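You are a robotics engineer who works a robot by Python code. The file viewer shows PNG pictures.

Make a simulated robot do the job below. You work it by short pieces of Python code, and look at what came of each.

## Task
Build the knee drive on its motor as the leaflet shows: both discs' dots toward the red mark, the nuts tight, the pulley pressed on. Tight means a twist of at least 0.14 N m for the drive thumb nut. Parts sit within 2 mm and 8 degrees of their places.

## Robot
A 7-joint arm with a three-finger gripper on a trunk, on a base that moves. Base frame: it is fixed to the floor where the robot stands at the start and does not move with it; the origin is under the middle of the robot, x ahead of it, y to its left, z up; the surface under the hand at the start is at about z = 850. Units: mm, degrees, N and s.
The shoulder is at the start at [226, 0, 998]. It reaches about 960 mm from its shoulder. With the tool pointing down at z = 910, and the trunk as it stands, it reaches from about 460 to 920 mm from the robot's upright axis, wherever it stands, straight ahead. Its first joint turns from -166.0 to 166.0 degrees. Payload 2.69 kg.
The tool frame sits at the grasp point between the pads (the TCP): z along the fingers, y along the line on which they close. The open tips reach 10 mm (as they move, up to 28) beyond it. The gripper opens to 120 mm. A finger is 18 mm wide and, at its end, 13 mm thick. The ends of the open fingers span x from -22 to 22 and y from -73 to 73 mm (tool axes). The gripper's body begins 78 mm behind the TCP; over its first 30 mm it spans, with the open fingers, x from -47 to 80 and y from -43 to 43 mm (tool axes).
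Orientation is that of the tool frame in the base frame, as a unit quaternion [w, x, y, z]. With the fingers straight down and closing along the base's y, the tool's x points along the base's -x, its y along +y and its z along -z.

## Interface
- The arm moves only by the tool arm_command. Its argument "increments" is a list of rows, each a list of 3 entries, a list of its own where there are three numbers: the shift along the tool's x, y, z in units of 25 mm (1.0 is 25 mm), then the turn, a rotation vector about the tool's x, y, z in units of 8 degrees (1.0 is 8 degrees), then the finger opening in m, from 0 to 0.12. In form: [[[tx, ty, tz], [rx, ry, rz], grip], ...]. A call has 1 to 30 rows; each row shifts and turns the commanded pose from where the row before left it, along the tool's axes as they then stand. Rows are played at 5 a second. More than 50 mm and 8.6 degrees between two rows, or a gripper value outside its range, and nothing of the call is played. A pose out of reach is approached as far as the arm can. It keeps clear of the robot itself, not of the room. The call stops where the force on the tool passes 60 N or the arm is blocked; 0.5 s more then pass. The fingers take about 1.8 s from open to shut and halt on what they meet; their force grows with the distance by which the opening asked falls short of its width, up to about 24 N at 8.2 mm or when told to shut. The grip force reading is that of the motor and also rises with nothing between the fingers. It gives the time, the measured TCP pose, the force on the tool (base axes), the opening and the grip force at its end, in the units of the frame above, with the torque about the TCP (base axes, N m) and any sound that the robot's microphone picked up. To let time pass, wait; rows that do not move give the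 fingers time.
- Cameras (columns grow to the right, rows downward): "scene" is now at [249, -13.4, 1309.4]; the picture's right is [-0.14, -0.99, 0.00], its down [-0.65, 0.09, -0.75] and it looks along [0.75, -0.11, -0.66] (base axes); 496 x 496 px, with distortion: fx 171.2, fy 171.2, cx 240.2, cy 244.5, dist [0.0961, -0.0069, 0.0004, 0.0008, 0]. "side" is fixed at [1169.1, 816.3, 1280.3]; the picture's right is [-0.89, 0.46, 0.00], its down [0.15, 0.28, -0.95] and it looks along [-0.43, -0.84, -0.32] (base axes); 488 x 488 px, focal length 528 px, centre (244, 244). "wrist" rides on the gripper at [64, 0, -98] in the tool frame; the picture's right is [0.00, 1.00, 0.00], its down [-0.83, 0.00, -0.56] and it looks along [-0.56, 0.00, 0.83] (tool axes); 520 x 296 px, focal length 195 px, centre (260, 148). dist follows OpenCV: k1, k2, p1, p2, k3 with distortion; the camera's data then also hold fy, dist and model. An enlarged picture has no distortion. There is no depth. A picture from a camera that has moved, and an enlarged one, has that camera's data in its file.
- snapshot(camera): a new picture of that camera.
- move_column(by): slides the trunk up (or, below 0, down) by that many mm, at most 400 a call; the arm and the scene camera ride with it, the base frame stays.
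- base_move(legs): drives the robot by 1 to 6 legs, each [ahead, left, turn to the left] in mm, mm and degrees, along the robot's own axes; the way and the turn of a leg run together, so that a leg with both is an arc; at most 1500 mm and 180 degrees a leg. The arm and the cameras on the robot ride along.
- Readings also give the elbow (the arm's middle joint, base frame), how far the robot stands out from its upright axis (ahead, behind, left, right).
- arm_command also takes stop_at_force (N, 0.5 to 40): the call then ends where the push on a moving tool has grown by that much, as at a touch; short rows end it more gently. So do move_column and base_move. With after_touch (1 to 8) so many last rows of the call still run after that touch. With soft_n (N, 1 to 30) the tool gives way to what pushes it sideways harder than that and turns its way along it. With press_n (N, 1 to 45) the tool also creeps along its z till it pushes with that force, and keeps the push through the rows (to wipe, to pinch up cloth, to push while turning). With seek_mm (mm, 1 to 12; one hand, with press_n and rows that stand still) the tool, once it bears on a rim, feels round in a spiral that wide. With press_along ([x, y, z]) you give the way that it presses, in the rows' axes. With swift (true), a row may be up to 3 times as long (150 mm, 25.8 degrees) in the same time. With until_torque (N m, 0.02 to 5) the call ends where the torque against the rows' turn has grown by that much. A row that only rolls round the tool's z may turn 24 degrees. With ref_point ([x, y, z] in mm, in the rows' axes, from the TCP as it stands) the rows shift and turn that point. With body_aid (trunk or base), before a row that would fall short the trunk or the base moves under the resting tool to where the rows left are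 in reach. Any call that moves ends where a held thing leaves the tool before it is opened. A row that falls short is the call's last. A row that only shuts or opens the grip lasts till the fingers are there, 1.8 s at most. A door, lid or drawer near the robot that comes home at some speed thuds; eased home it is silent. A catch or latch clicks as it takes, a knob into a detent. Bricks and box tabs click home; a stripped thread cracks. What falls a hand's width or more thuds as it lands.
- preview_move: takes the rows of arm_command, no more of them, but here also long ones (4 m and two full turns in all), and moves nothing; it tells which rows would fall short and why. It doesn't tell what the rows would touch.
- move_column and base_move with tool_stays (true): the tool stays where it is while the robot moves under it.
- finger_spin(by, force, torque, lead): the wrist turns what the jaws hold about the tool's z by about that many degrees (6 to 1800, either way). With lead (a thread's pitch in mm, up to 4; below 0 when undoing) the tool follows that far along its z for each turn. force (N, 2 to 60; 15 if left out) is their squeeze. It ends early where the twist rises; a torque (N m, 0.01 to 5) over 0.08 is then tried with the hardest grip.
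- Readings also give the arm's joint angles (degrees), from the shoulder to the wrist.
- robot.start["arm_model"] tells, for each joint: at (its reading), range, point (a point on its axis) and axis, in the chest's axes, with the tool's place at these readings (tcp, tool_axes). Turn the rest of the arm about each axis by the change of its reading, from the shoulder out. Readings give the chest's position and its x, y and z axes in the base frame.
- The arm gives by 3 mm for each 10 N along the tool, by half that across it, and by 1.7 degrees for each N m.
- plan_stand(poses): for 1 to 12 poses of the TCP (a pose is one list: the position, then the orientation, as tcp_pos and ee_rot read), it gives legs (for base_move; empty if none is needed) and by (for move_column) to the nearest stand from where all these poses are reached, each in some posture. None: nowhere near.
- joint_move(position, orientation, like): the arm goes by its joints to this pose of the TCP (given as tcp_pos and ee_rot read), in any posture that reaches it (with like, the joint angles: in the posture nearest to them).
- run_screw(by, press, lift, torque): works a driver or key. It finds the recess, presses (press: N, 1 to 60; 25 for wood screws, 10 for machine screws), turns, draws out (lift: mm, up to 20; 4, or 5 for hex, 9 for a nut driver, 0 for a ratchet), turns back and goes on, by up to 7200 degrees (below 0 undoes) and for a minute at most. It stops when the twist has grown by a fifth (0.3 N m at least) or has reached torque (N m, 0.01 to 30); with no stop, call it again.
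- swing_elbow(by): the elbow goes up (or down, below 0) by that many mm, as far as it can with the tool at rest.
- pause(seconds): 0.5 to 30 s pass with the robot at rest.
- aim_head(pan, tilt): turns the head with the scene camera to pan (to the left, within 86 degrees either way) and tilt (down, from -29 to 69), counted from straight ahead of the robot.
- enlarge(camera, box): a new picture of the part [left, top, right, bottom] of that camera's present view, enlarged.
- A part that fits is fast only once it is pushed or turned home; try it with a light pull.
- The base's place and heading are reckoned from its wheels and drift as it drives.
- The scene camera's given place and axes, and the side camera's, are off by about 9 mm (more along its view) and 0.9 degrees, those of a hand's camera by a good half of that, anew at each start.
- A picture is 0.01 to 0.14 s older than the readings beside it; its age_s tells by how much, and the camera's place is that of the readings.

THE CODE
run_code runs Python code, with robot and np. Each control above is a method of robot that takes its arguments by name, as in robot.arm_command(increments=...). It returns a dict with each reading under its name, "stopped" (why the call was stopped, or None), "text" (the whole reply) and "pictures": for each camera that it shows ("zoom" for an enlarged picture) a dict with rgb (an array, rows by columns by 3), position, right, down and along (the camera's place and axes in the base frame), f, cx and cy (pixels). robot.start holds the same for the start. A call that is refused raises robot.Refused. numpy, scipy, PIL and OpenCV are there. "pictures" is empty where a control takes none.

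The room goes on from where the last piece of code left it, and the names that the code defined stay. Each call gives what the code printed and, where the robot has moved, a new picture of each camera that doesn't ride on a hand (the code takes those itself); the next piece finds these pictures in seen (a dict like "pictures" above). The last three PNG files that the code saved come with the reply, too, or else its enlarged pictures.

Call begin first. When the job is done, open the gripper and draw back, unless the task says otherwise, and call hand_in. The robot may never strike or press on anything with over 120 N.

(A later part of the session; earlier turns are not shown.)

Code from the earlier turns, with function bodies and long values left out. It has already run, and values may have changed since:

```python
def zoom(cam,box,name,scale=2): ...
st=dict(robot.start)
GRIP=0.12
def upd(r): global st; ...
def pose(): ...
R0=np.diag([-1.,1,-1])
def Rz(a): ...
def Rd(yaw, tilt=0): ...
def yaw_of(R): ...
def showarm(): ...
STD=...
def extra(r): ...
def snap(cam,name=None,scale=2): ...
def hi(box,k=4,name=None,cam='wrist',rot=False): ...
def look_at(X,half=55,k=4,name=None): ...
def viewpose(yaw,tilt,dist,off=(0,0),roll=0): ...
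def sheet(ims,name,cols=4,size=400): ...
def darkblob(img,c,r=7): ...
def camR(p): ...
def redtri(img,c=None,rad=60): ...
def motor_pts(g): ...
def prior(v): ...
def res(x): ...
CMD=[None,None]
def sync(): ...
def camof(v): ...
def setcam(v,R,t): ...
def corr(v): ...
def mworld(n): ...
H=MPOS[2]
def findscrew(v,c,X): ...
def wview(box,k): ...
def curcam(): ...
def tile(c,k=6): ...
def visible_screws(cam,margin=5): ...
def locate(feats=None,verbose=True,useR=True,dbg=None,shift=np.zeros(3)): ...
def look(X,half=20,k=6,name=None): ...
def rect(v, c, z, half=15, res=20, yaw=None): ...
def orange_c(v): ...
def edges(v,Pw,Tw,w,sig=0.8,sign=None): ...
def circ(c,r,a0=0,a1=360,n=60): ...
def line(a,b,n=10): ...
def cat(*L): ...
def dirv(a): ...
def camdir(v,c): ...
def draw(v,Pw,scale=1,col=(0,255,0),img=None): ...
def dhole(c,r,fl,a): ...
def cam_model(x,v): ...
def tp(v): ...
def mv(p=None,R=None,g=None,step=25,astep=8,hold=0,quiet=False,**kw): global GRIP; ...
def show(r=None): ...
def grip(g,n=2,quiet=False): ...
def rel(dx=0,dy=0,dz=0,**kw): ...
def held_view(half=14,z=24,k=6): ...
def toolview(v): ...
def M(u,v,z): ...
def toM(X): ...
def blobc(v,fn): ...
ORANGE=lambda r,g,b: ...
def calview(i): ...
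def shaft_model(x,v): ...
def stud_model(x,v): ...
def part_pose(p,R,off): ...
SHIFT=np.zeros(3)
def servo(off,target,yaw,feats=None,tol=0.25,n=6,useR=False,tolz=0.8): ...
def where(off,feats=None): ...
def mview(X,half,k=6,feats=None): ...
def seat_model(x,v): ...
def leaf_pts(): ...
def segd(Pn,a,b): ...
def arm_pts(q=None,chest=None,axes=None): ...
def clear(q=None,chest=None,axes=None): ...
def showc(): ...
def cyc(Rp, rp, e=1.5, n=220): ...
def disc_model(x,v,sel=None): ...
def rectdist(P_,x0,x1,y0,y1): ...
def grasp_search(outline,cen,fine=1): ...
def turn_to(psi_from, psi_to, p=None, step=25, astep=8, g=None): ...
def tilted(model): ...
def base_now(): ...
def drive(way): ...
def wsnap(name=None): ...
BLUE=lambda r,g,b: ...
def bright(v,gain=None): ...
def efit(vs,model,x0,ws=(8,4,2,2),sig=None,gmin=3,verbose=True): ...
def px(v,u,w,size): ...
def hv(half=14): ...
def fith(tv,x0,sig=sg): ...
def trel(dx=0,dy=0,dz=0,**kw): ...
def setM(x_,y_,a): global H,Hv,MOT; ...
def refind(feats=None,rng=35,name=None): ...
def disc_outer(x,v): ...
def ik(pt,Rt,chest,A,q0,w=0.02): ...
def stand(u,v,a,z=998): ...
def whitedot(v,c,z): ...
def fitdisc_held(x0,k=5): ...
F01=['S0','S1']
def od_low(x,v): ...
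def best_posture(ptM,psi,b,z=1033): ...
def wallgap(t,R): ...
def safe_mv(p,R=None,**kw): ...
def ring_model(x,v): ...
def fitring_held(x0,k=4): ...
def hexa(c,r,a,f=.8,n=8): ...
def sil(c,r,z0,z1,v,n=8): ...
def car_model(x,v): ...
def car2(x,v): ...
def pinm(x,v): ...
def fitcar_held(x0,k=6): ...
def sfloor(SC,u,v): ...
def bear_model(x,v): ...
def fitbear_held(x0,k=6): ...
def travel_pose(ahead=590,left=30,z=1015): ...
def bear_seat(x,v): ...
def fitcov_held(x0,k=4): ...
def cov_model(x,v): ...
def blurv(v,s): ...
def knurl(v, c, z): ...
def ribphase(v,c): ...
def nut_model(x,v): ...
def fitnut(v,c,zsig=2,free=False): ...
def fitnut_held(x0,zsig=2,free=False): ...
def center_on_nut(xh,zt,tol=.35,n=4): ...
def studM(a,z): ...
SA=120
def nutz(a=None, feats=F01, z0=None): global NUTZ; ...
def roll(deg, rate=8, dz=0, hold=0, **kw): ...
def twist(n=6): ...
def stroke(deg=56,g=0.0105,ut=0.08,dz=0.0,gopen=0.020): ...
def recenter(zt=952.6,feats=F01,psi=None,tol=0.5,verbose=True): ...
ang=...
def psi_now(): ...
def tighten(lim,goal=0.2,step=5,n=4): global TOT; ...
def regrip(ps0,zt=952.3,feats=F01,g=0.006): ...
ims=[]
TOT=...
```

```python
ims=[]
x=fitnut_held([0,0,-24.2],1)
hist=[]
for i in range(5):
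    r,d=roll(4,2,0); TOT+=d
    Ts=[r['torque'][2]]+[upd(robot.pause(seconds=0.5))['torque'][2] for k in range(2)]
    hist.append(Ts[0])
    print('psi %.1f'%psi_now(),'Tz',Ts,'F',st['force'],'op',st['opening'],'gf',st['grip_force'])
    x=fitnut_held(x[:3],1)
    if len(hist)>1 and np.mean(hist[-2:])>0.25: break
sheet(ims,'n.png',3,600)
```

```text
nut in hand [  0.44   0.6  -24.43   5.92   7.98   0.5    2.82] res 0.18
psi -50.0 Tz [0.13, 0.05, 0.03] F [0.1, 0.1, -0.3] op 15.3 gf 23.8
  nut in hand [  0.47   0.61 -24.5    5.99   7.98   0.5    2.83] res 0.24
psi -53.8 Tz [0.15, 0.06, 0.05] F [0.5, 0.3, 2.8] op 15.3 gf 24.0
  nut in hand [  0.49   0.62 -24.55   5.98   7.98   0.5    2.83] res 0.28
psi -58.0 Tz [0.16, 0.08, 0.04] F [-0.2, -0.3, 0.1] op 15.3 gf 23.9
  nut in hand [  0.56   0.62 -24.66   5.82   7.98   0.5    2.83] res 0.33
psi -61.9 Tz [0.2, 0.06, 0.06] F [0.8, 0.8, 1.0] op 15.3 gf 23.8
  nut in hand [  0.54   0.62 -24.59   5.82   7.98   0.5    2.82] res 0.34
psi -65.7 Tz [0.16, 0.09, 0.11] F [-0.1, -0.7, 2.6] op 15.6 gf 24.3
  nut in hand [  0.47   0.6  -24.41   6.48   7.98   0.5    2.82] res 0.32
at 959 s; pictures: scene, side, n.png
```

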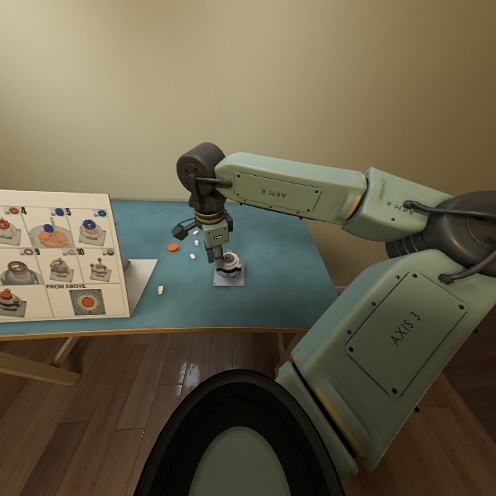

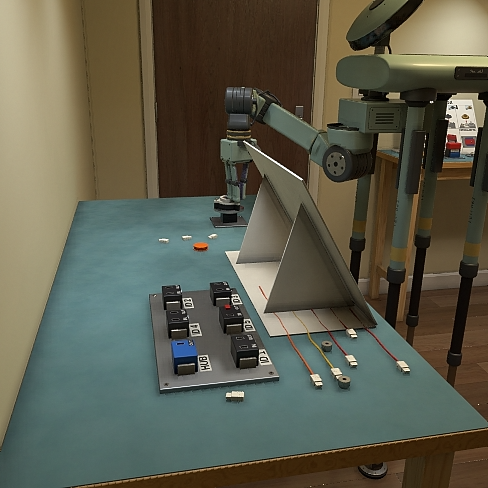

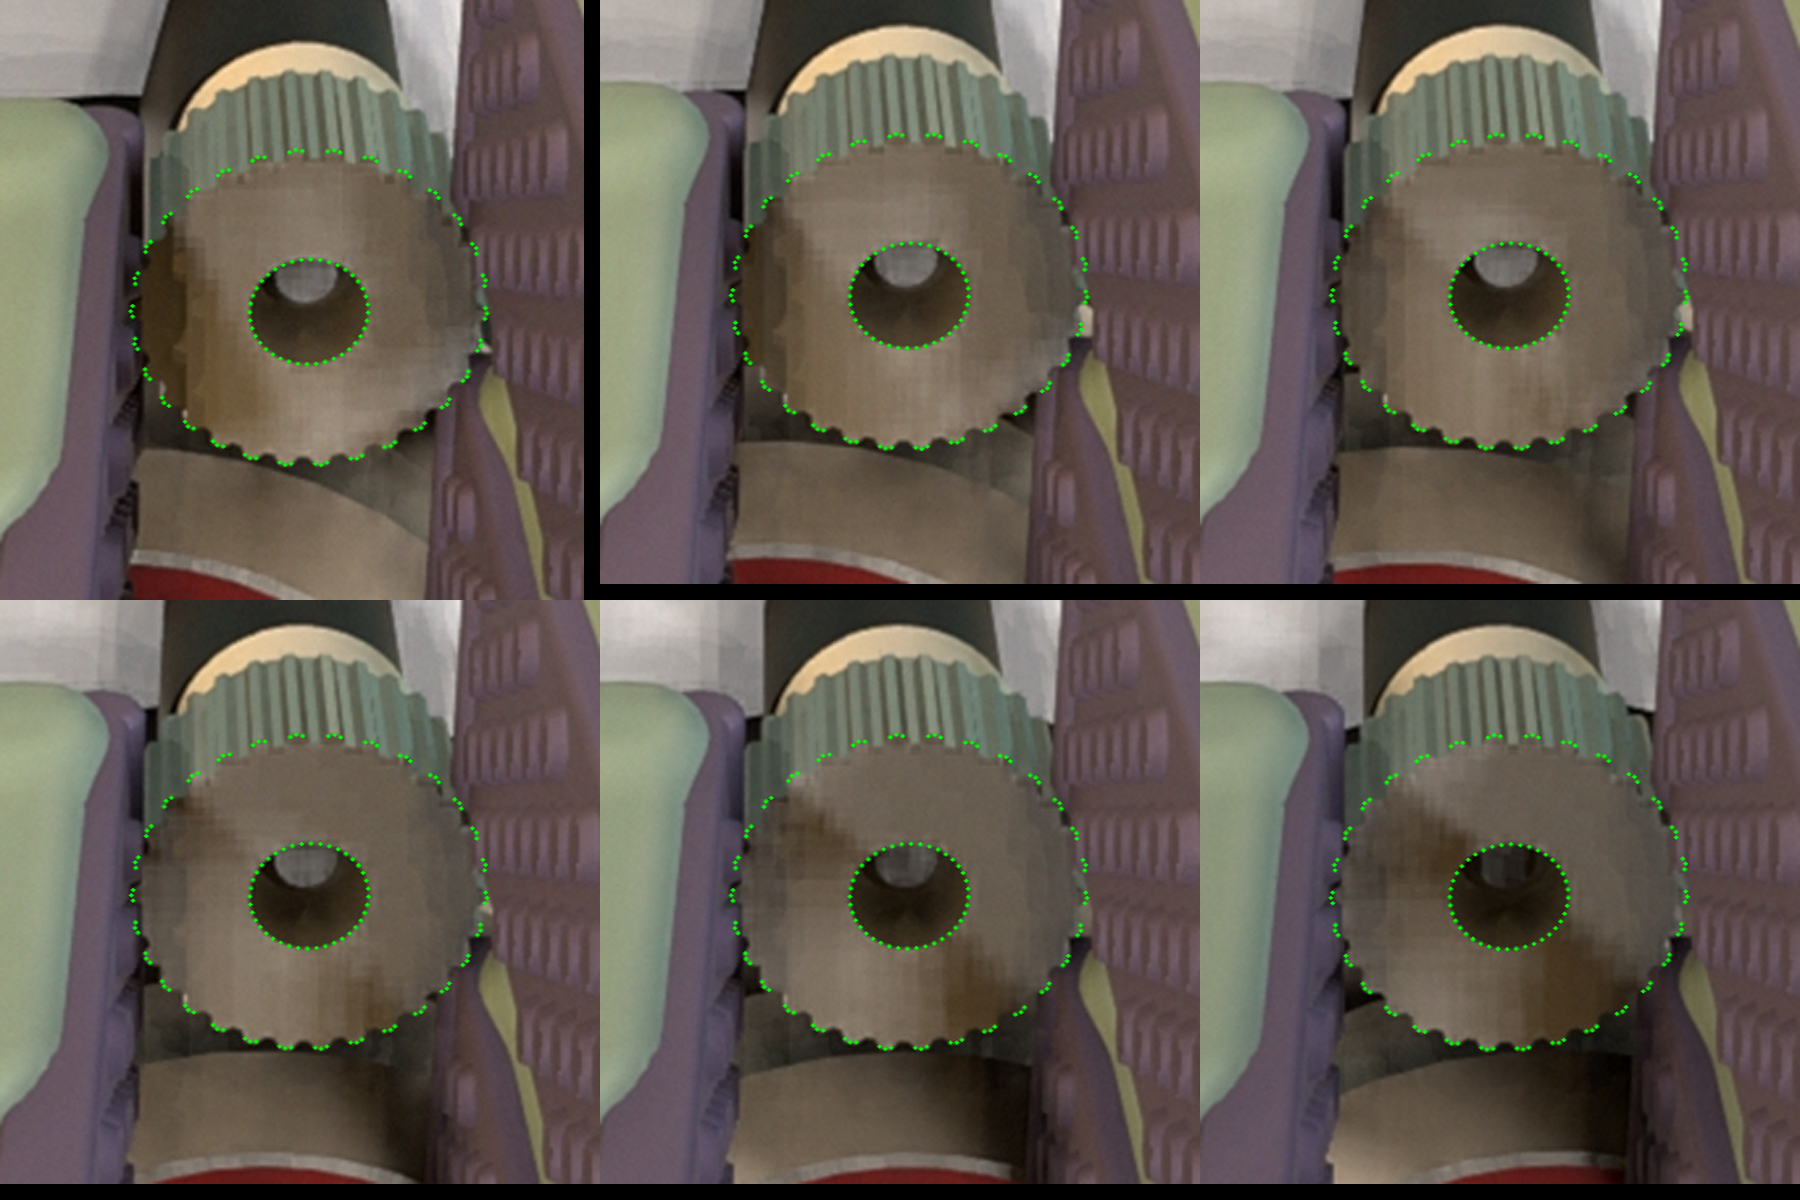

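```python
def snug(lim,goal=0.22,step=5,track=True):
    global TOT
    x=fitnut_held([0.3,0.5,-24.4],1) if track else None
    hist=[]
    while True:
        ps=psi_now(); ps=(ps-lim+180)%360-180+lim
        if ps-step<lim-.5: return False
        r,d=roll(step,2.5,0); TOT+=d; hist.append(r['torque'][2])
        r2=upd(robot.pause(seconds=0.5))
        print('psi %.1f TOT %.0f'%(psi_now(),TOT),'Tz',hist[-1],r2['torque'][2],'F',r['force'],'op',st['opening'],'gf',st['grip_force'])
        if track: x=fitnut_held(x[:3],1)
        if len(hist)>2 and np.mean(hist[-3:])>goal: return True
        if hist[-1]>goal+.07: return True
regrip(-18,952.2,g=0.0)
ims=[]; nutz()
ok=snug(-66); print(ok)
sheet(ims[-3:],'n.png',3,600)
```

```text
off [-1.54 -0.22  0.43] psi -18.7 tilt [ 0.19 -0.05]
   off [-0.81 -0.3   0.1 ] psi -17.8 tilt [ 0.04 -0.17]
  nut top: free fit [  0.18  -0.01 927.52] on axis z 927.86 (side 0.03) rib 1.1 res 0.30 | tcp [  0.33  -0.46 951.99] psi -17.9
  nut in hand [ -0.31   0.5  -24.51   6.93   7.98   0.5    2.82] res 0.36
psi -22.8 TOT 1546 Tz 0.12 0.06 F [-3.7, -2.1, 1.7] op 15.4 gf 23.9
  nut in hand [  0.23   0.59 -24.61  11.     7.98   0.5    2.83] res 0.42
psi -27.7 TOT 1551 Tz 0.1 0.06 F [-3.8, -1.6, 2.7] op 15.4 gf 23.9
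  nut in hand [  0.3    0.58 -24.48   2.03   7.98   0.5    2.82] res 0.39
psi -32.9 TOT 1556 Tz 0.13 0.05 F [-3.2, 1.9, 2.2] op 15.4 gf 24.5
  nut in hand [  0.25   0.58 -24.29   3.57   7.98   0.5    2.82] res 0.27
psi -38.1 TOT 1560 Tz 0.13 0.11 F [-5.7, -0.2, 0.3] op 15.4 gf 23.6
  nut in hand [  0.12   0.56 -24.14   4.82   7.98   0.5    2.82] res 0.27
psi -43.0 TOT 1564 Tz 0.19 0.13 F [-5.5, 0.3, 2.9] op 15.6 gf 24.0
  nut in hand [  0.24   0.57 -24.07   7.4    7.98   0.5    2.83] res 0.19
psi -48.0 TOT 1569 Tz 0.17 0.09 F [-5.0, 2.1, 3.1] op 15.6 gf 23.5
  nut in hand [  0.41   0.59 -24.33   8.08   7.98   0.5    2.82] res 0.27
psi -52.8 TOT 1574 Tz 0.32 0.24 F [-7.5, 1.4, 2.6] op 15.6 gf 24.4
  nut in hand [  0.29   0.55 -24.16   9.01   7.98   0.5    2.82] res 0.24
True
at 973 s; pictures: scene, side, n.png
```

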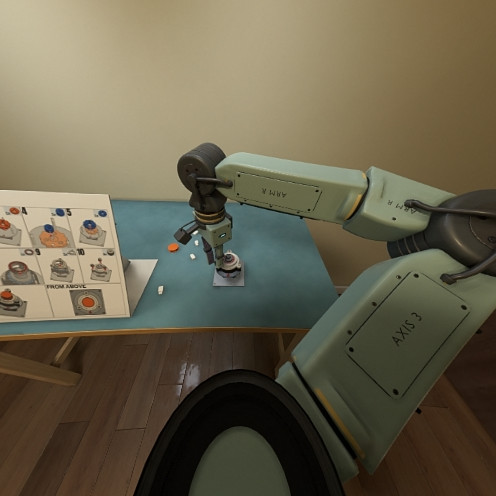

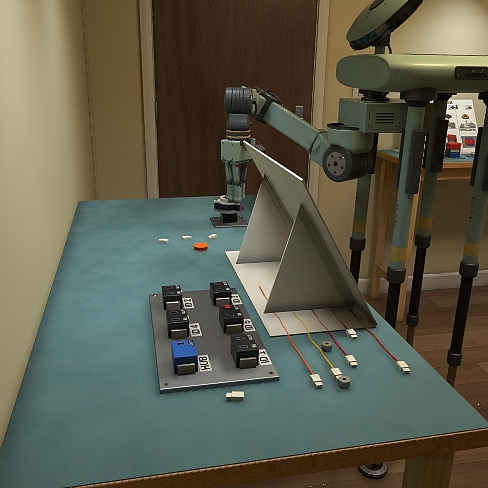

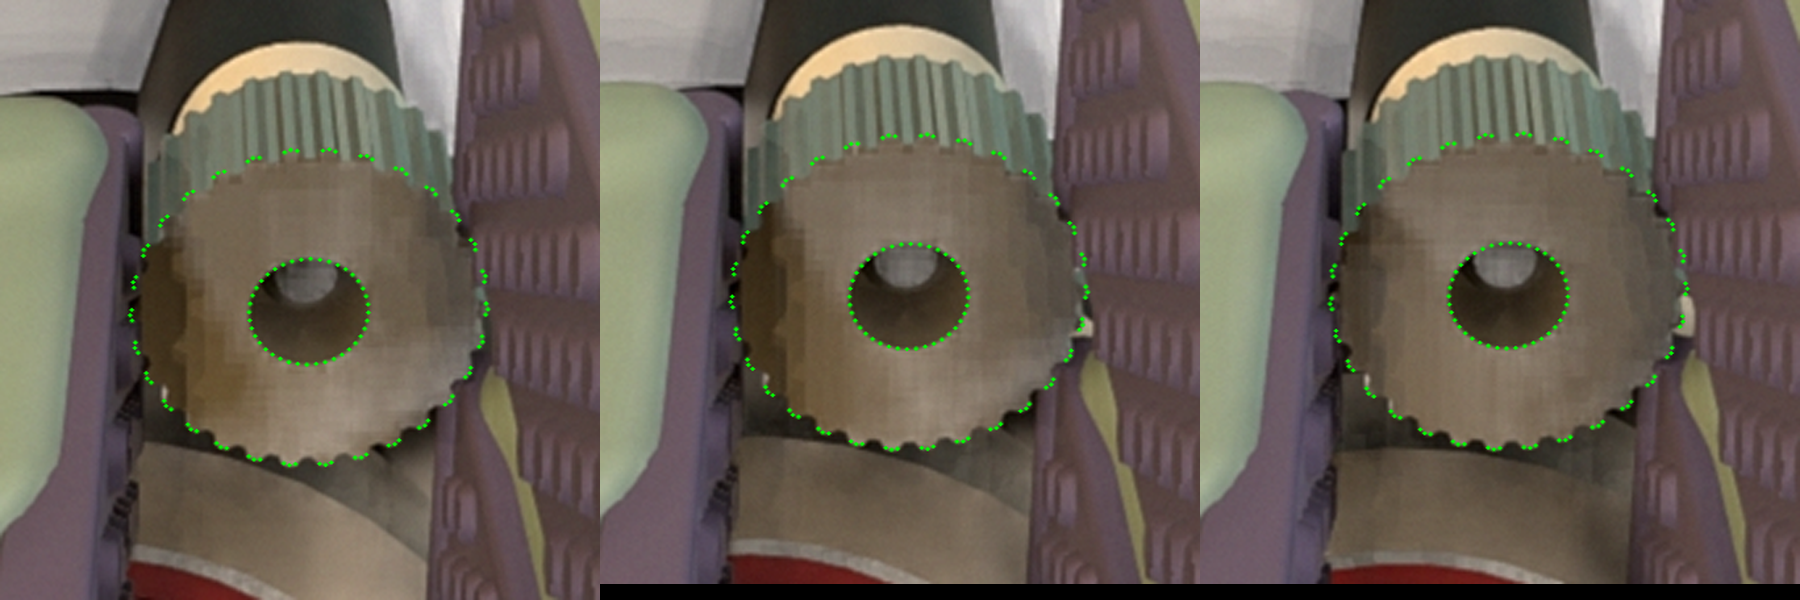

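```python
grip(0.020,3,True); rel(0,0,1.5,hold=2,quiet=True)
ps=psi_now(); roll(ps+28,14,0,hold=1)
def deep_target(psi,zt,xo=6.5,yo=0.55):
    return studM(SA,zt)-Rz(H+psi)@np.array([xo,yo,0])
def goto_deep(psi,zt,xo=6.5,feats=F01,tol=.4,n=4):
    for i in range(n):
        p,R=locate(feats,verbose=False,useR=False,shift=SHIFT)
        ey=(H+psi-yaw_of(R)+180)%360-180; e=deep_target(psi,zt,xo)-p
        print('   err',np.round(Rz(H+psi).T@e,2),'ey %.1f'%ey,'tilt',np.round(R[:2,2]*57.3,2))
        if np.hypot(*e[:2])<tol and abs(e[2])<.7 and abs(ey)<1: break
        if i==n-1: break
        mv(CMD[0]+e*(1 if np.linalg.norm(e)>1.5 else .65),Rz(ey if abs(ey)>1 else 0)@CMD[1],step=4,hold=3,quiet=True)
goto_deep(-28,953.5)
ims=[]; x=fitnut_held([6.5,.5,-25.5],1)
sheet(ims,'n.png',2,700)
wsnap('w.png'); zoom('side',[208,175,252,219],'s.png')
```

```text
err [-7.36 -0.59  0.49] ey 0.9 tilt [0.03 0.31]
   err [-0.01 -0.32  0.71] ey 0.4 tilt [-0.01 -0.03]
   err [-0.21 -0.28 -0.29] ey 0.4 tilt [-0.07  0.02]
  nut in hand [  6.23   0.36 -25.88   8.69   7.98   0.5    2.81] res 0.20
at 978 s; pictures: scene, side, n.png, w.png, s.png
```

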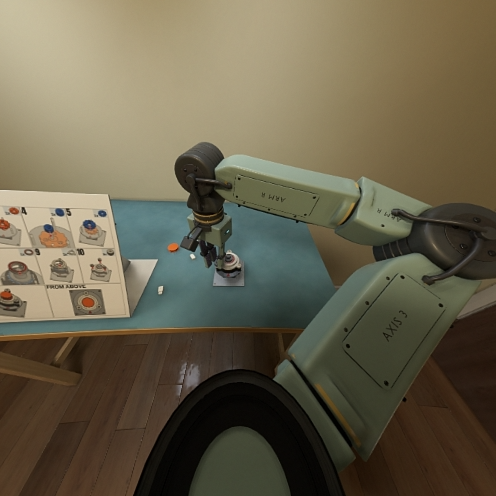

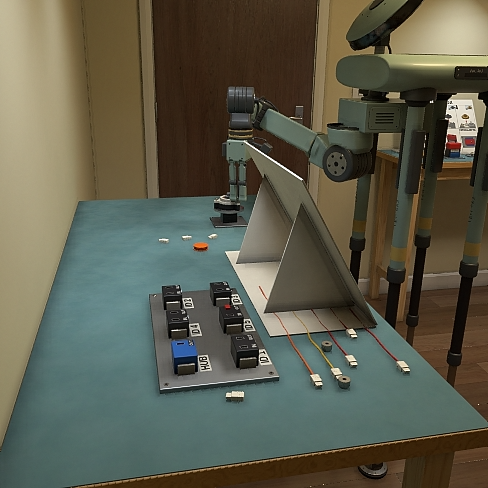

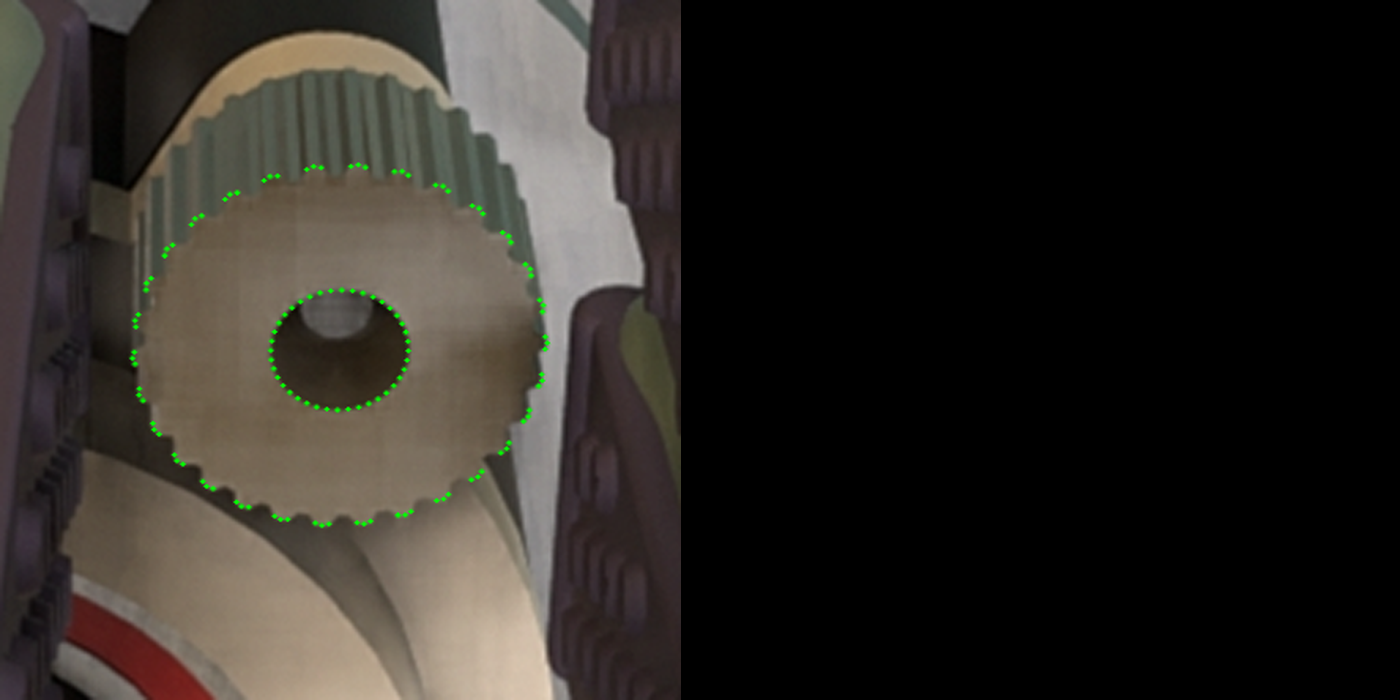

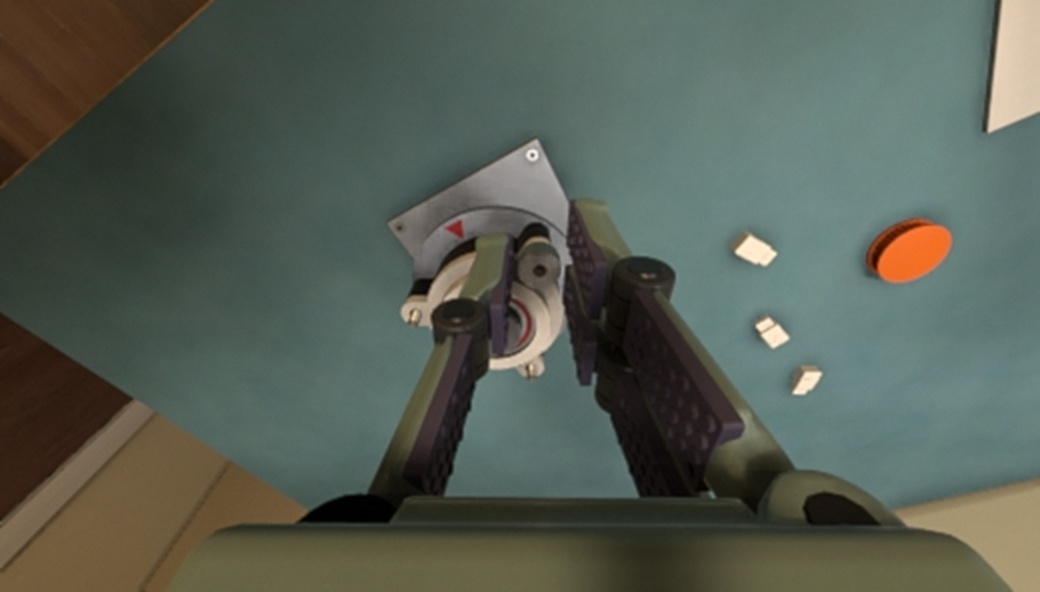

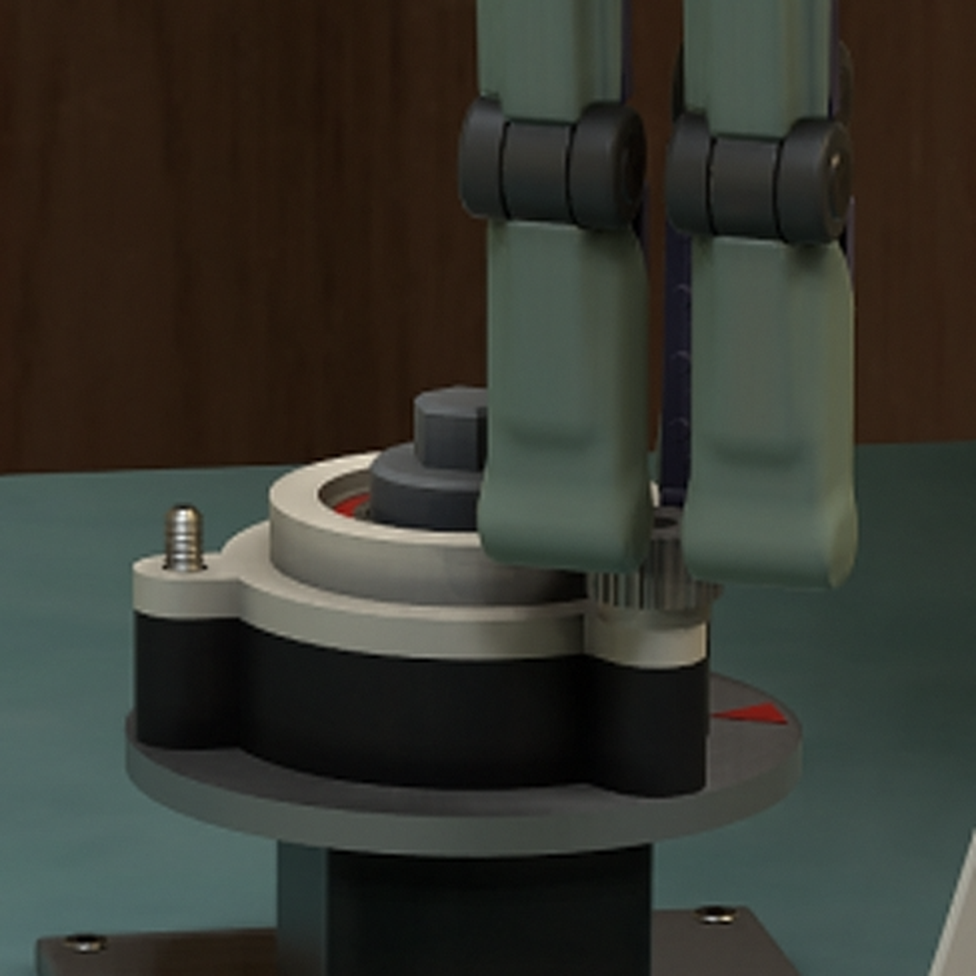

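```python
r=mv(CMD[0]+[0,0,-6.3],step=1.5,hold=2,stop_at_force=4)
ims=[]; x=fitnut_held([6.3,.4,-19.6],1)
def roll_about(deg,xo,yo=0.55,rate=2,**kw):
    n=int(np.ceil(abs(deg)/rate)); y0=yaw_of(pose()[1])
    rows=[[[0,0,0],[0,0,float(deg/n/8)],float(GRIP)]]*n
    ref=np.array([-xo,yo,0.])
    r=upd(robot.arm_command(increments=rows,ref_point=[float(a) for a in ref],**kw))
    for l in r['text'].split('\n'):
        if l.split(':')[0] not in STD and l!=r['stopped']: print('   >>',l)
    done=(y0-yaw_of(pose()[1])+180)%360-180
    a=done if r['stopped'] else deg
    c=CMD[0]+CMD[1]@ref; CMD[1]=CMD[1]@Rz(a); CMD[0]=c-CMD[1]@ref
    return r,done
def nut_twist(r,x):
    p,R=pose(); d=R@R0@np.array([x[0],x[1],0])/1000
    return r['torque'][2]-np.cross(d,r['force'])[2]
if not r['stopped']:
    grip(0.0,3); x=fitnut_held(x[:3],1); print(twist(3))
    for i in range(3):
        r,d=roll_about(4,x[0],x[1]); TOT+=d
        t=nut_twist(r,x); r2=upd(robot.pause(seconds=0.5))
        print('psi %.1f'%psi_now(),'twist %.2f then %.2f'%(t,nut_twist(r2,x)),'F',r['force'],'op',st['opening'],'gf',st['grip_force'])
        x=fitnut_held(x[:3],1)
        if t>.28: break
sheet(ims,'n.png',3,600); zoom('side',[208,175,252,219],'s.png')
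```

```text
p [ 554.2 -440.8  945.5] yaw -42.20 z [-0.2  0.1] F [-0.5, -0.09, -0.27] T [0.01, -0.01, 0.0] op 19.8 gf 0.1 stop 
  nut in hand [  6.46   0.37 -18.84   8.63   7.98   0.5    2.82] res 0.22
p [ 554.4 -440.5  945.5] yaw -42.05 z [0.  0.1] F [0.78, 0.68, -0.06] T [0.03, -0.05, 0.07] op 17.2 gf 24.1 stop 
  nut in hand [  6.49  -0.03 -18.87   8.68   7.98   0.5    2.82] res 0.22
(array([ 0.04, -0.06,  0.01]), array([1.19, 1.22, 0.  ]))
psi -32.2 twist 0.06 then 0.05 F [1.1, 1.5, -0.3] op 16.5 gf 24.2
  nut in hand [  6.63  -0.04 -18.65   0.28   7.98   0.5    2.81] res 0.21
psi -36.3 twist 0.02 then 0.00 F [0.9, 2.5, -0.5] op 16.5 gf 23.4
  nut in hand [  6.85  -0.01 -18.83   4.39   7.98   0.5    2.81] res 0.25
psi -40.4 twist 0.02 then -0.01 F [-1.0, 1.1, -0.5] op 16.5 gf 23.8
  nut in hand [  6.72  -0.11 -18.56   8.3    7.98   0.5    2.81] res 0.23
at 987 s; pictures: scene, side, n.png, s.png
```

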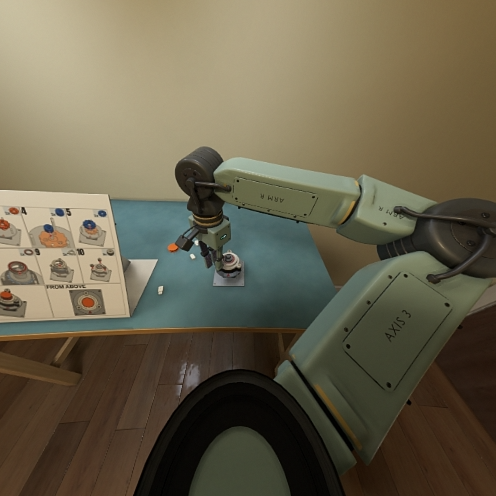

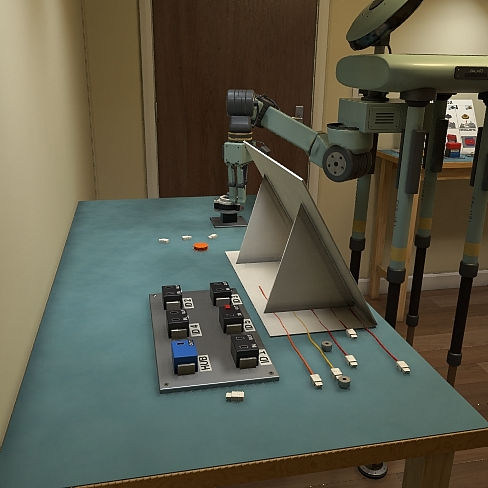

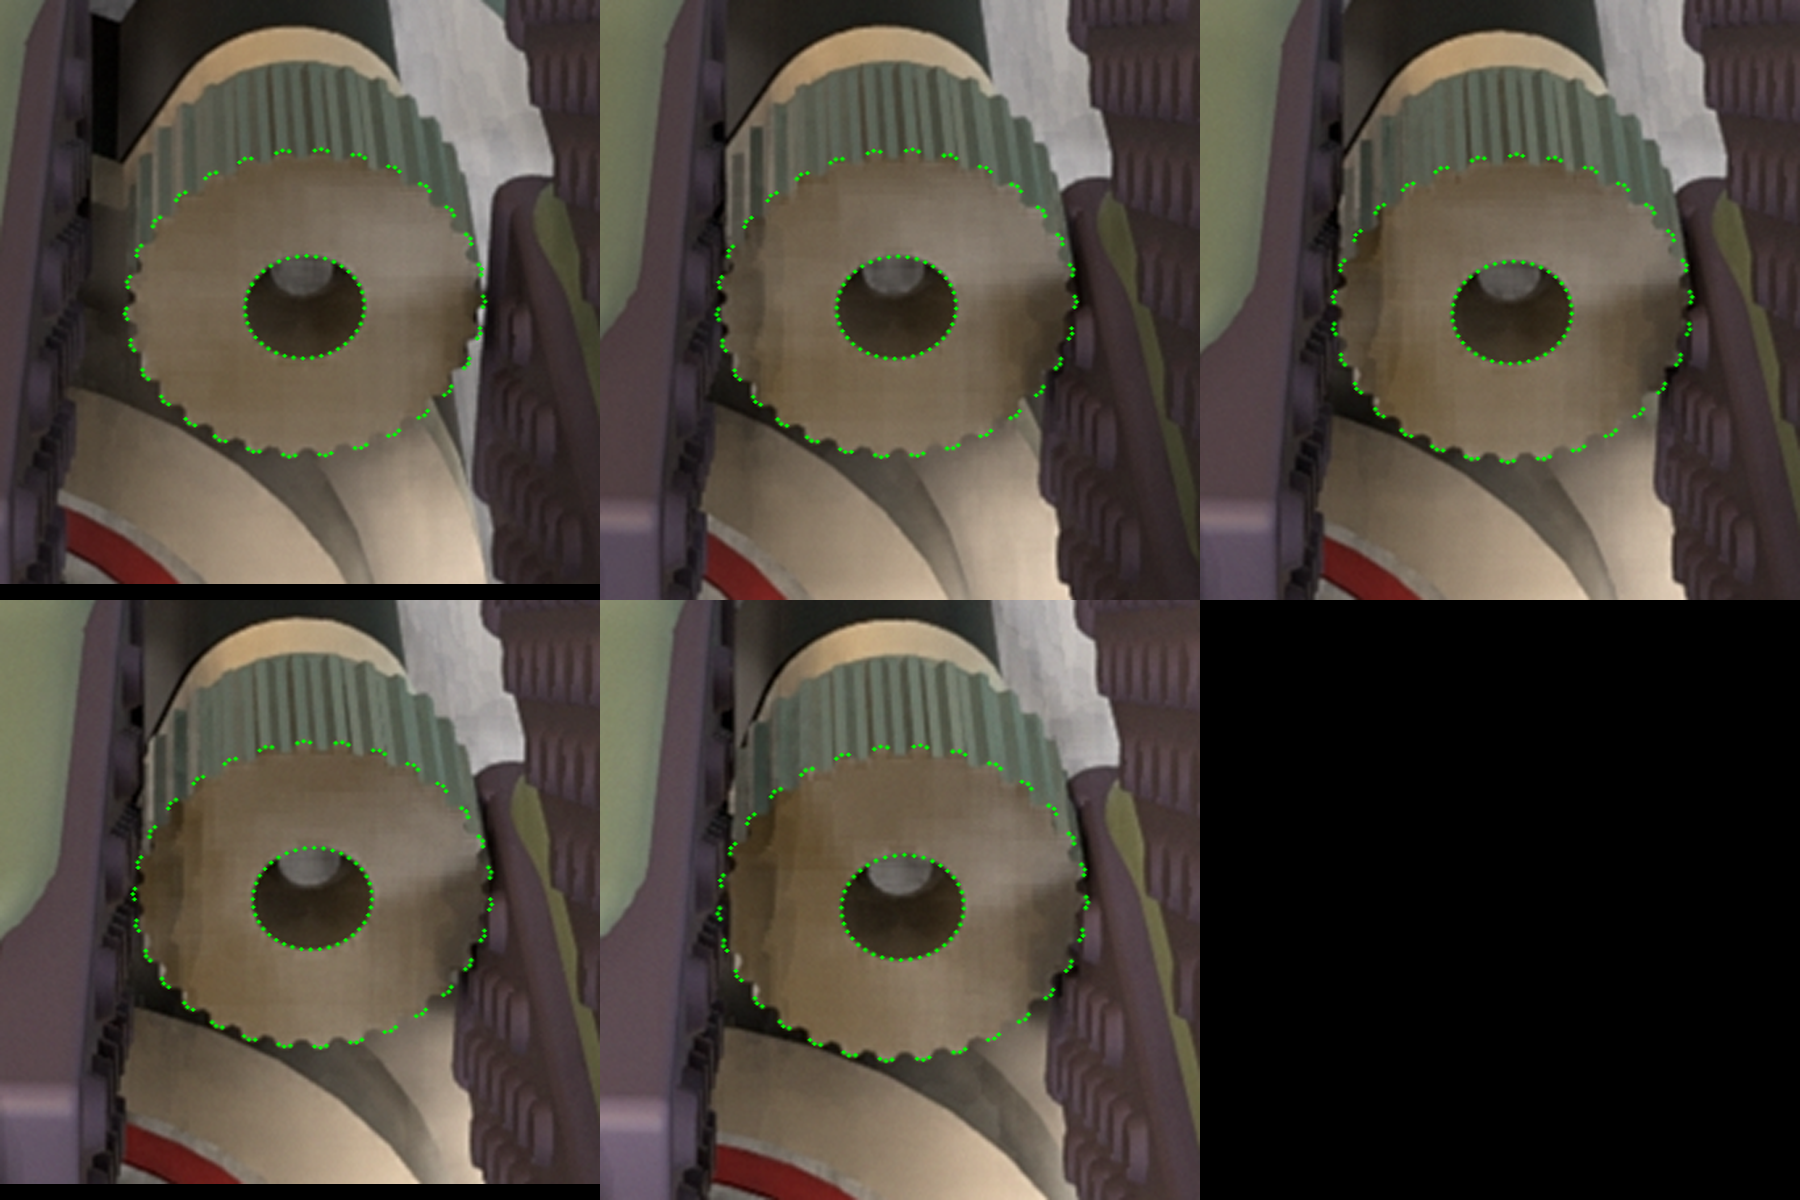

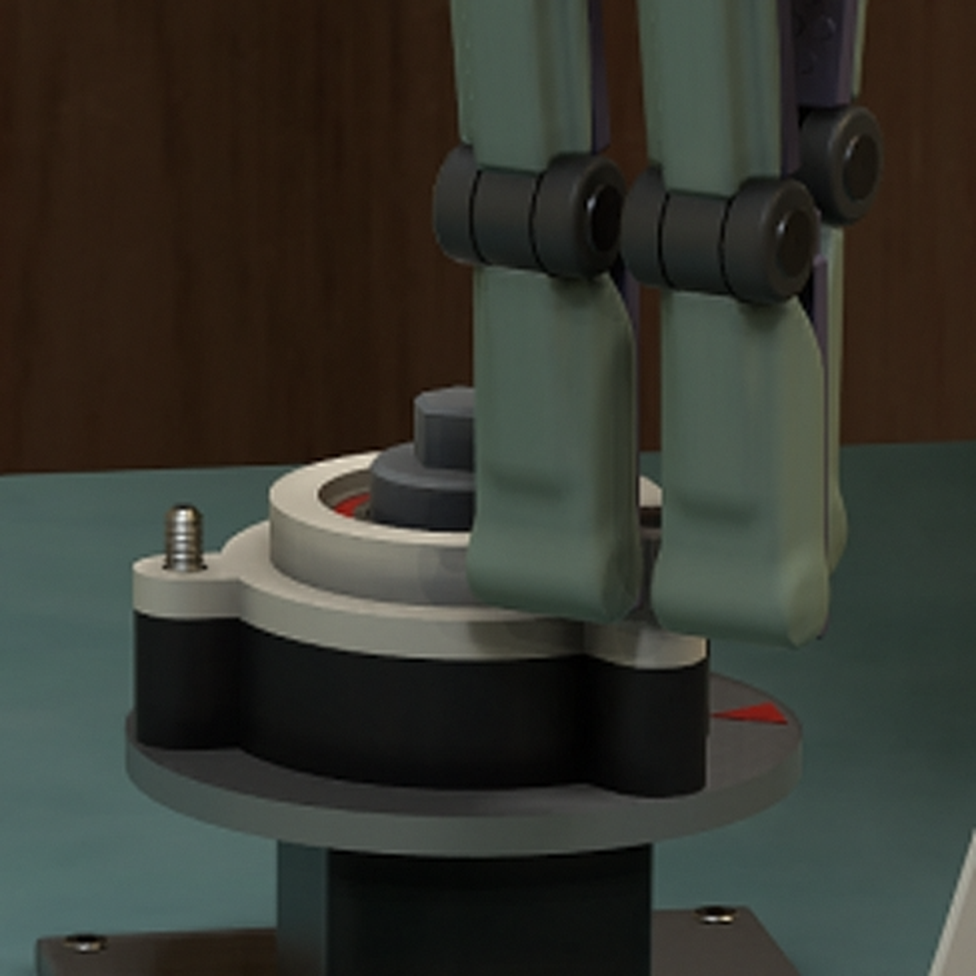

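```python
grip(0.020,3,True); r,d=roll_about(-16,6.5,0.0,rate=8); goto_deep(-25,947,n=2)
ims=[]; grip(0.0,3); x=fitnut_held([6.5,0,-19],1)
for ut in (0.08,0.14,0.2):
    r,d=roll_about(6,x[0],x[1],rate=1.5,until_torque=ut)
    print('ut',ut,'turned %.1f'%d,'psi %.1f'%psi_now(),'twist %.2f'%nut_twist(r,x),'F',r['force'],'op',st['opening'],'gf',st['grip_force'],'|',r['stopped'])
    x=fitnut_held(x[:3],1)
sheet(ims,'n.png',4,480)
```

```text
err [0.11 0.54 0.21] ey -0.7 tilt [0.29 0.19]
   err [-0.03 -0.41 -0.  ] ey -0.8 tilt [0.26 0.16]
p [ 553.6 -441.   946.4] yaw -37.81 z [0.3 0.1] F [0.07, -0.03, 0.06] T [0.03, -0.02, -0.05] op 17.4 gf 23.9 stop 
  nut in hand [  6.43  -0.01 -19.2    4.35   7.98   0.5    2.82] res 0.30
ut 0.08 turned 0.8 psi -25.1 twist -0.09 F [-0.9, -0.2, 0.2] op 17.4 gf 23.7 | stopped in row 2: the torque grew by the amount asked; the commanded pose is now the measured one
  nut in hand [  6.51  -0.01 -19.18   5.06   7.98   0.5    2.81] res 0.22
ut 0.14 turned 5.5 psi -30.6 twist 0.13 F [-0.2, -0.8, 0.9] op 17.4 gf 23.9 | None
  nut in hand [  6.83  -0.01 -19.17  10.07   7.98   0.5    2.82] res 0.28
ut 0.2 turned 6.0 psi -36.6 twist 0.05 F [0.8, -0.7, 0.3] op 16.9 gf 24.1 | None
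  nut in hand [  6.58  -0.02 -19.17   3.51   7.98   0.5    2.82] res 0.30
at 995 s; pictures: scene, side, n.png
```

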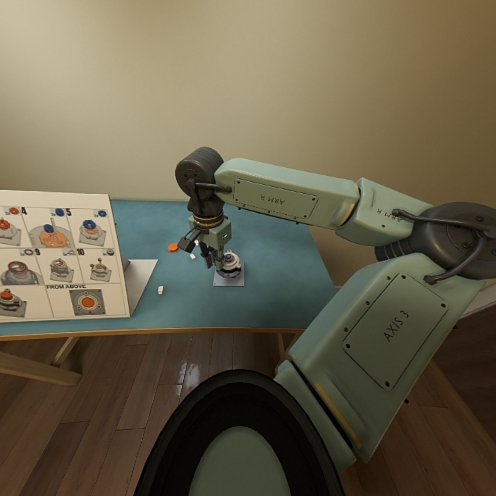

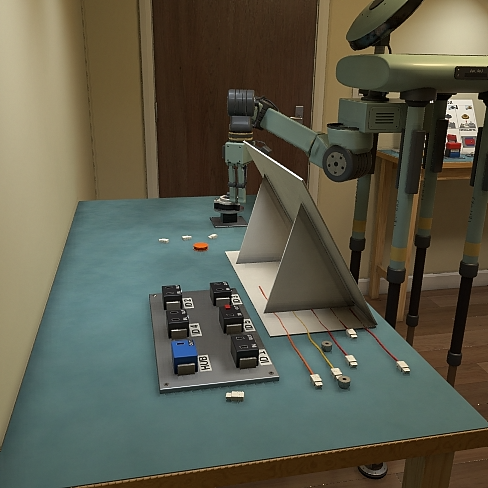

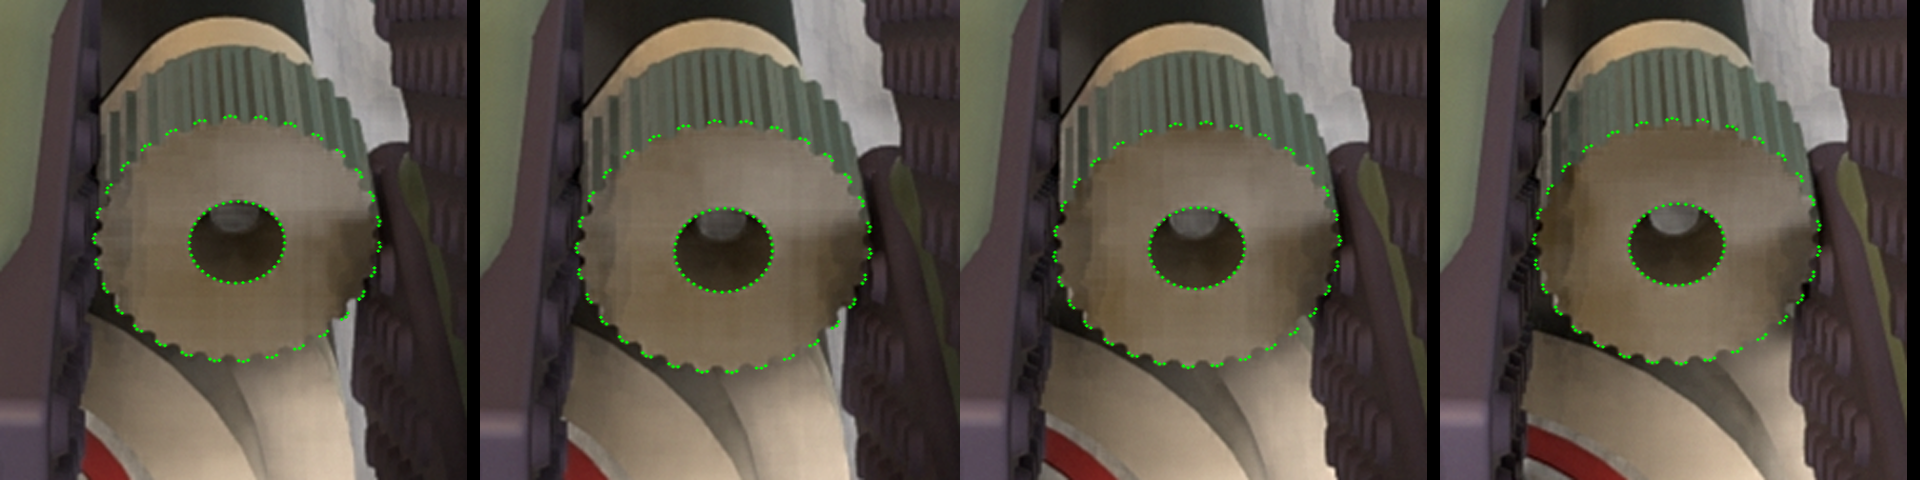

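```python
ims=[]
for ut,rate in ((0.17,8),(0.11,2)):
    grip(0.020,3,True); ps=psi_now(); r,d=roll_about(ps+25,6.5,0.0,rate=8); goto_deep(-25,947,n=2)
    grip(0.0,3,True); x=fitnut_held([6.5,0,-19],1); print('  base',twist(3))
    r,d=roll_about(16,x[0],x[1],rate=rate,until_torque=ut)
    print('ut',ut,'turned %.1f'%d,'psi %.1f'%psi_now(),'twist %.2f'%nut_twist(r,x),'F',r['force'],'op',st['opening'],'gf',st['grip_force'],'|',r['stopped'])
    x2=fitnut_held(x[:3],1); print('  slip (mod 12) %.1f of %.1f'%((x2[3]-x[3])%12,d))
sheet(ims,'n.png',4,480)
```

```text
err [ 0.15 -0.33 -0.02] ey 0.0 tilt [0.24 0.21]
  nut in hand [  6.26  -0.02 -19.22   4.62   7.98   0.5    2.82] res 0.24
  base (array([0.  , 0.02, 0.  ]), array([-1.19,  0.12, -0.15]))
ut 0.17 turned 15.9 psi -40.9 twist 0.04 F [-1.5, 1.6, -0.1] op 16.5 gf 24.1 | None
  nut in hand [  7.13   0.03 -19.32   7.65   7.98   0.5    2.82] res 0.27
  slip (mod 12) 3.0 of 15.9
   err [ 0.13 -0.67  0.09] ey -0.4 tilt [0.53 0.12]
   err [ 0.22 -0.34  0.13] ey -0.1 tilt [0.37 0.07]
  nut in hand [  6.59  -0.   -19.12   4.55   7.98   0.5    2.81] res 0.24
  base (array([ 0.  , -0.01,  0.  ]), array([ 0.56,  0.44, -0.12]))
ut 0.11 turned 1.0 psi -26.0 twist -0.05 F [0.1, 0.5, 0.8] op 17.8 gf 24.0 | stopped in row 2: the torque grew by the amount asked; the commanded pose is now the measured one
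  nut in hand [  6.75   0.   -19.19   5.48   7.98   0.5    2.81] res 0.24
  slip (mod 12) 0.9 of 1.0
at 1007 s; pictures: scene, side, n.png
```

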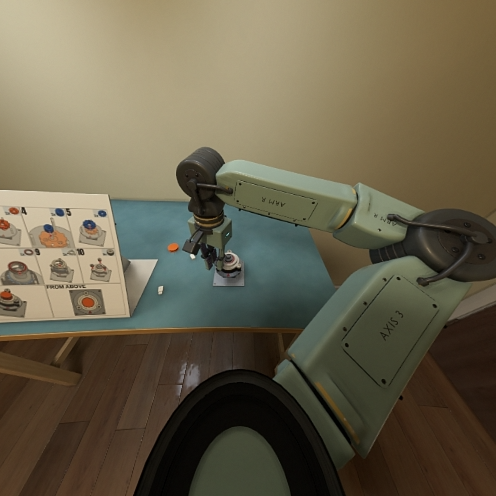

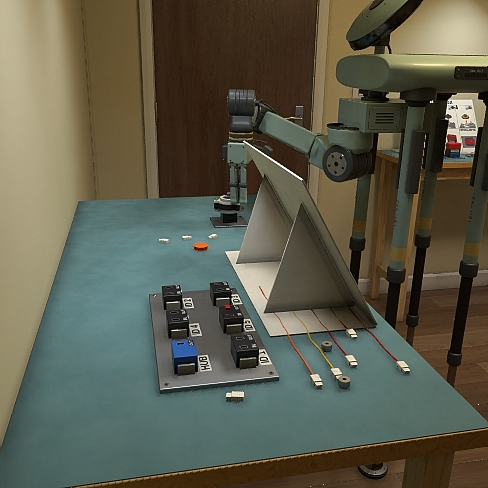

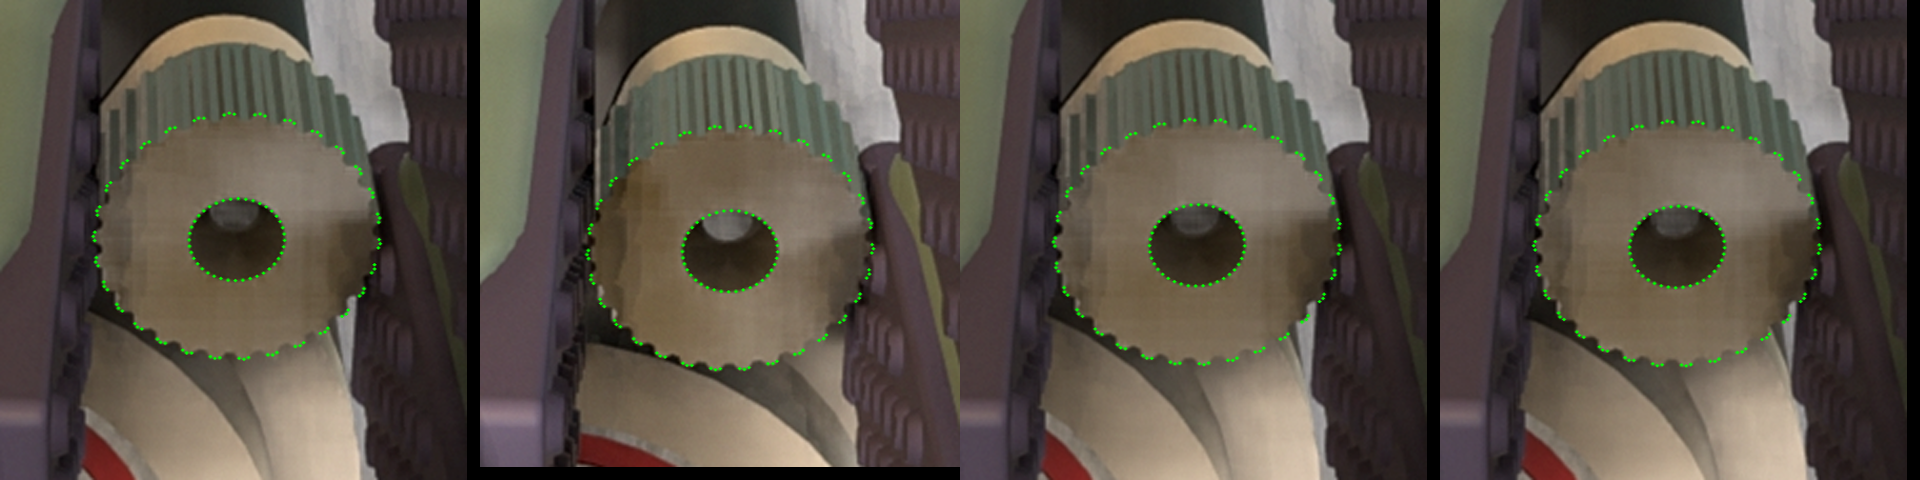

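```python
ims=[]
grip(0.020,3,True); ps=psi_now(); r,d=roll_about(ps+36,6.5,0.0,rate=8)
def deep_target(psi,zt,xo=6.5,yo=0.0):
    return studM(SA,zt)-Rz(H+psi)@np.array([xo,yo,0])
goto_deep(-36,947,xo=8,n=3)
grip(0.0,3,True); x=fitnut_held([8,0,-19],1); print('  base',twist(3),'op',st['opening'])
for i in range(5):
    r,d=roll_about(2.6,x[0],x[1],rate=1.3)
    t=nut_twist(r,x); r2=upd(robot.pause(seconds=0.5))
    print('turned %.1f'%d,'psi %.1f'%psi_now(),'twist %.2f then %.2f'%(t,nut_twist(r2,x)),'F',r['force'],'op',st['opening'],'gf',st['grip_force'],'|',r['stopped'])
    x2=fitnut_held(x[:3],1); print('  slip %.1f of %.1f'%((x2[3]-x[3]+3)%12-3,d)); x=x2
    if t>.28: break
sheet(ims,'n.png',3,480)
```

```text
err [-1.58 -0.12  0.36] ey -0.1 tilt [0.32 0.08]
   err [-0.18 -0.01  0.42] ey 0.0 tilt [0.42 0.04]
  nut in hand [  7.81  -0.07 -19.06   3.73   7.98   0.5    2.82] res 0.25
  base (array([ 0.01, -0.04, -0.05]), array([-0.34, -0.1 ,  0.12])) op 16.6
turned 2.6 psi -38.7 twist -0.02 then 0.01 F [-0.3, 1.7, 0.0] op 16.6 gf 24.2 | None
  nut in hand [  8.08  -0.11 -18.94   6.55   7.98   0.5    2.82] res 0.33
  slip 2.8 of 2.6
turned 2.5 psi -41.3 twist 0.10 then -0.01 F [-1.6, -0.6, -0.2] op 16.4 gf 24.1 | None
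  nut in hand [  8.02  -0.09 -18.97   9.01   7.98   0.5    2.81] res 0.30
  slip 2.5 of 2.5
turned 2.0 psi -43.6 twist 0.11 then 0.04 F [0.6, 0.2, -0.5] op 16.4 gf 23.7 | None
  nut in hand [  8.01  -0.07 -18.88  11.15   7.98   0.5    2.81] res 0.25
  slip 2.1 of 2.0
turned 2.4 psi -46.3 twist 0.19 then 0.07 F [0.1, -0.2, 0.4] op 16.4 gf 24.0 | None
  nut in hand [  8.12  -0.05 -18.95   1.18   7.98   0.5    2.82] res 0.29
  slip 2.0 of 2.4
turned 2.4 psi -49.1 twist 0.19 then 0.09 F [0.7, -0.3, -0.2] op 16.4 gf 23.6 | None
  nut in hand [  8.21   0.01 -19.28   3.27   7.98   0.5    2.81] res 0.31
  slip 2.1 of 2.4
at 1019 s; pictures: scene, side, n.png
```

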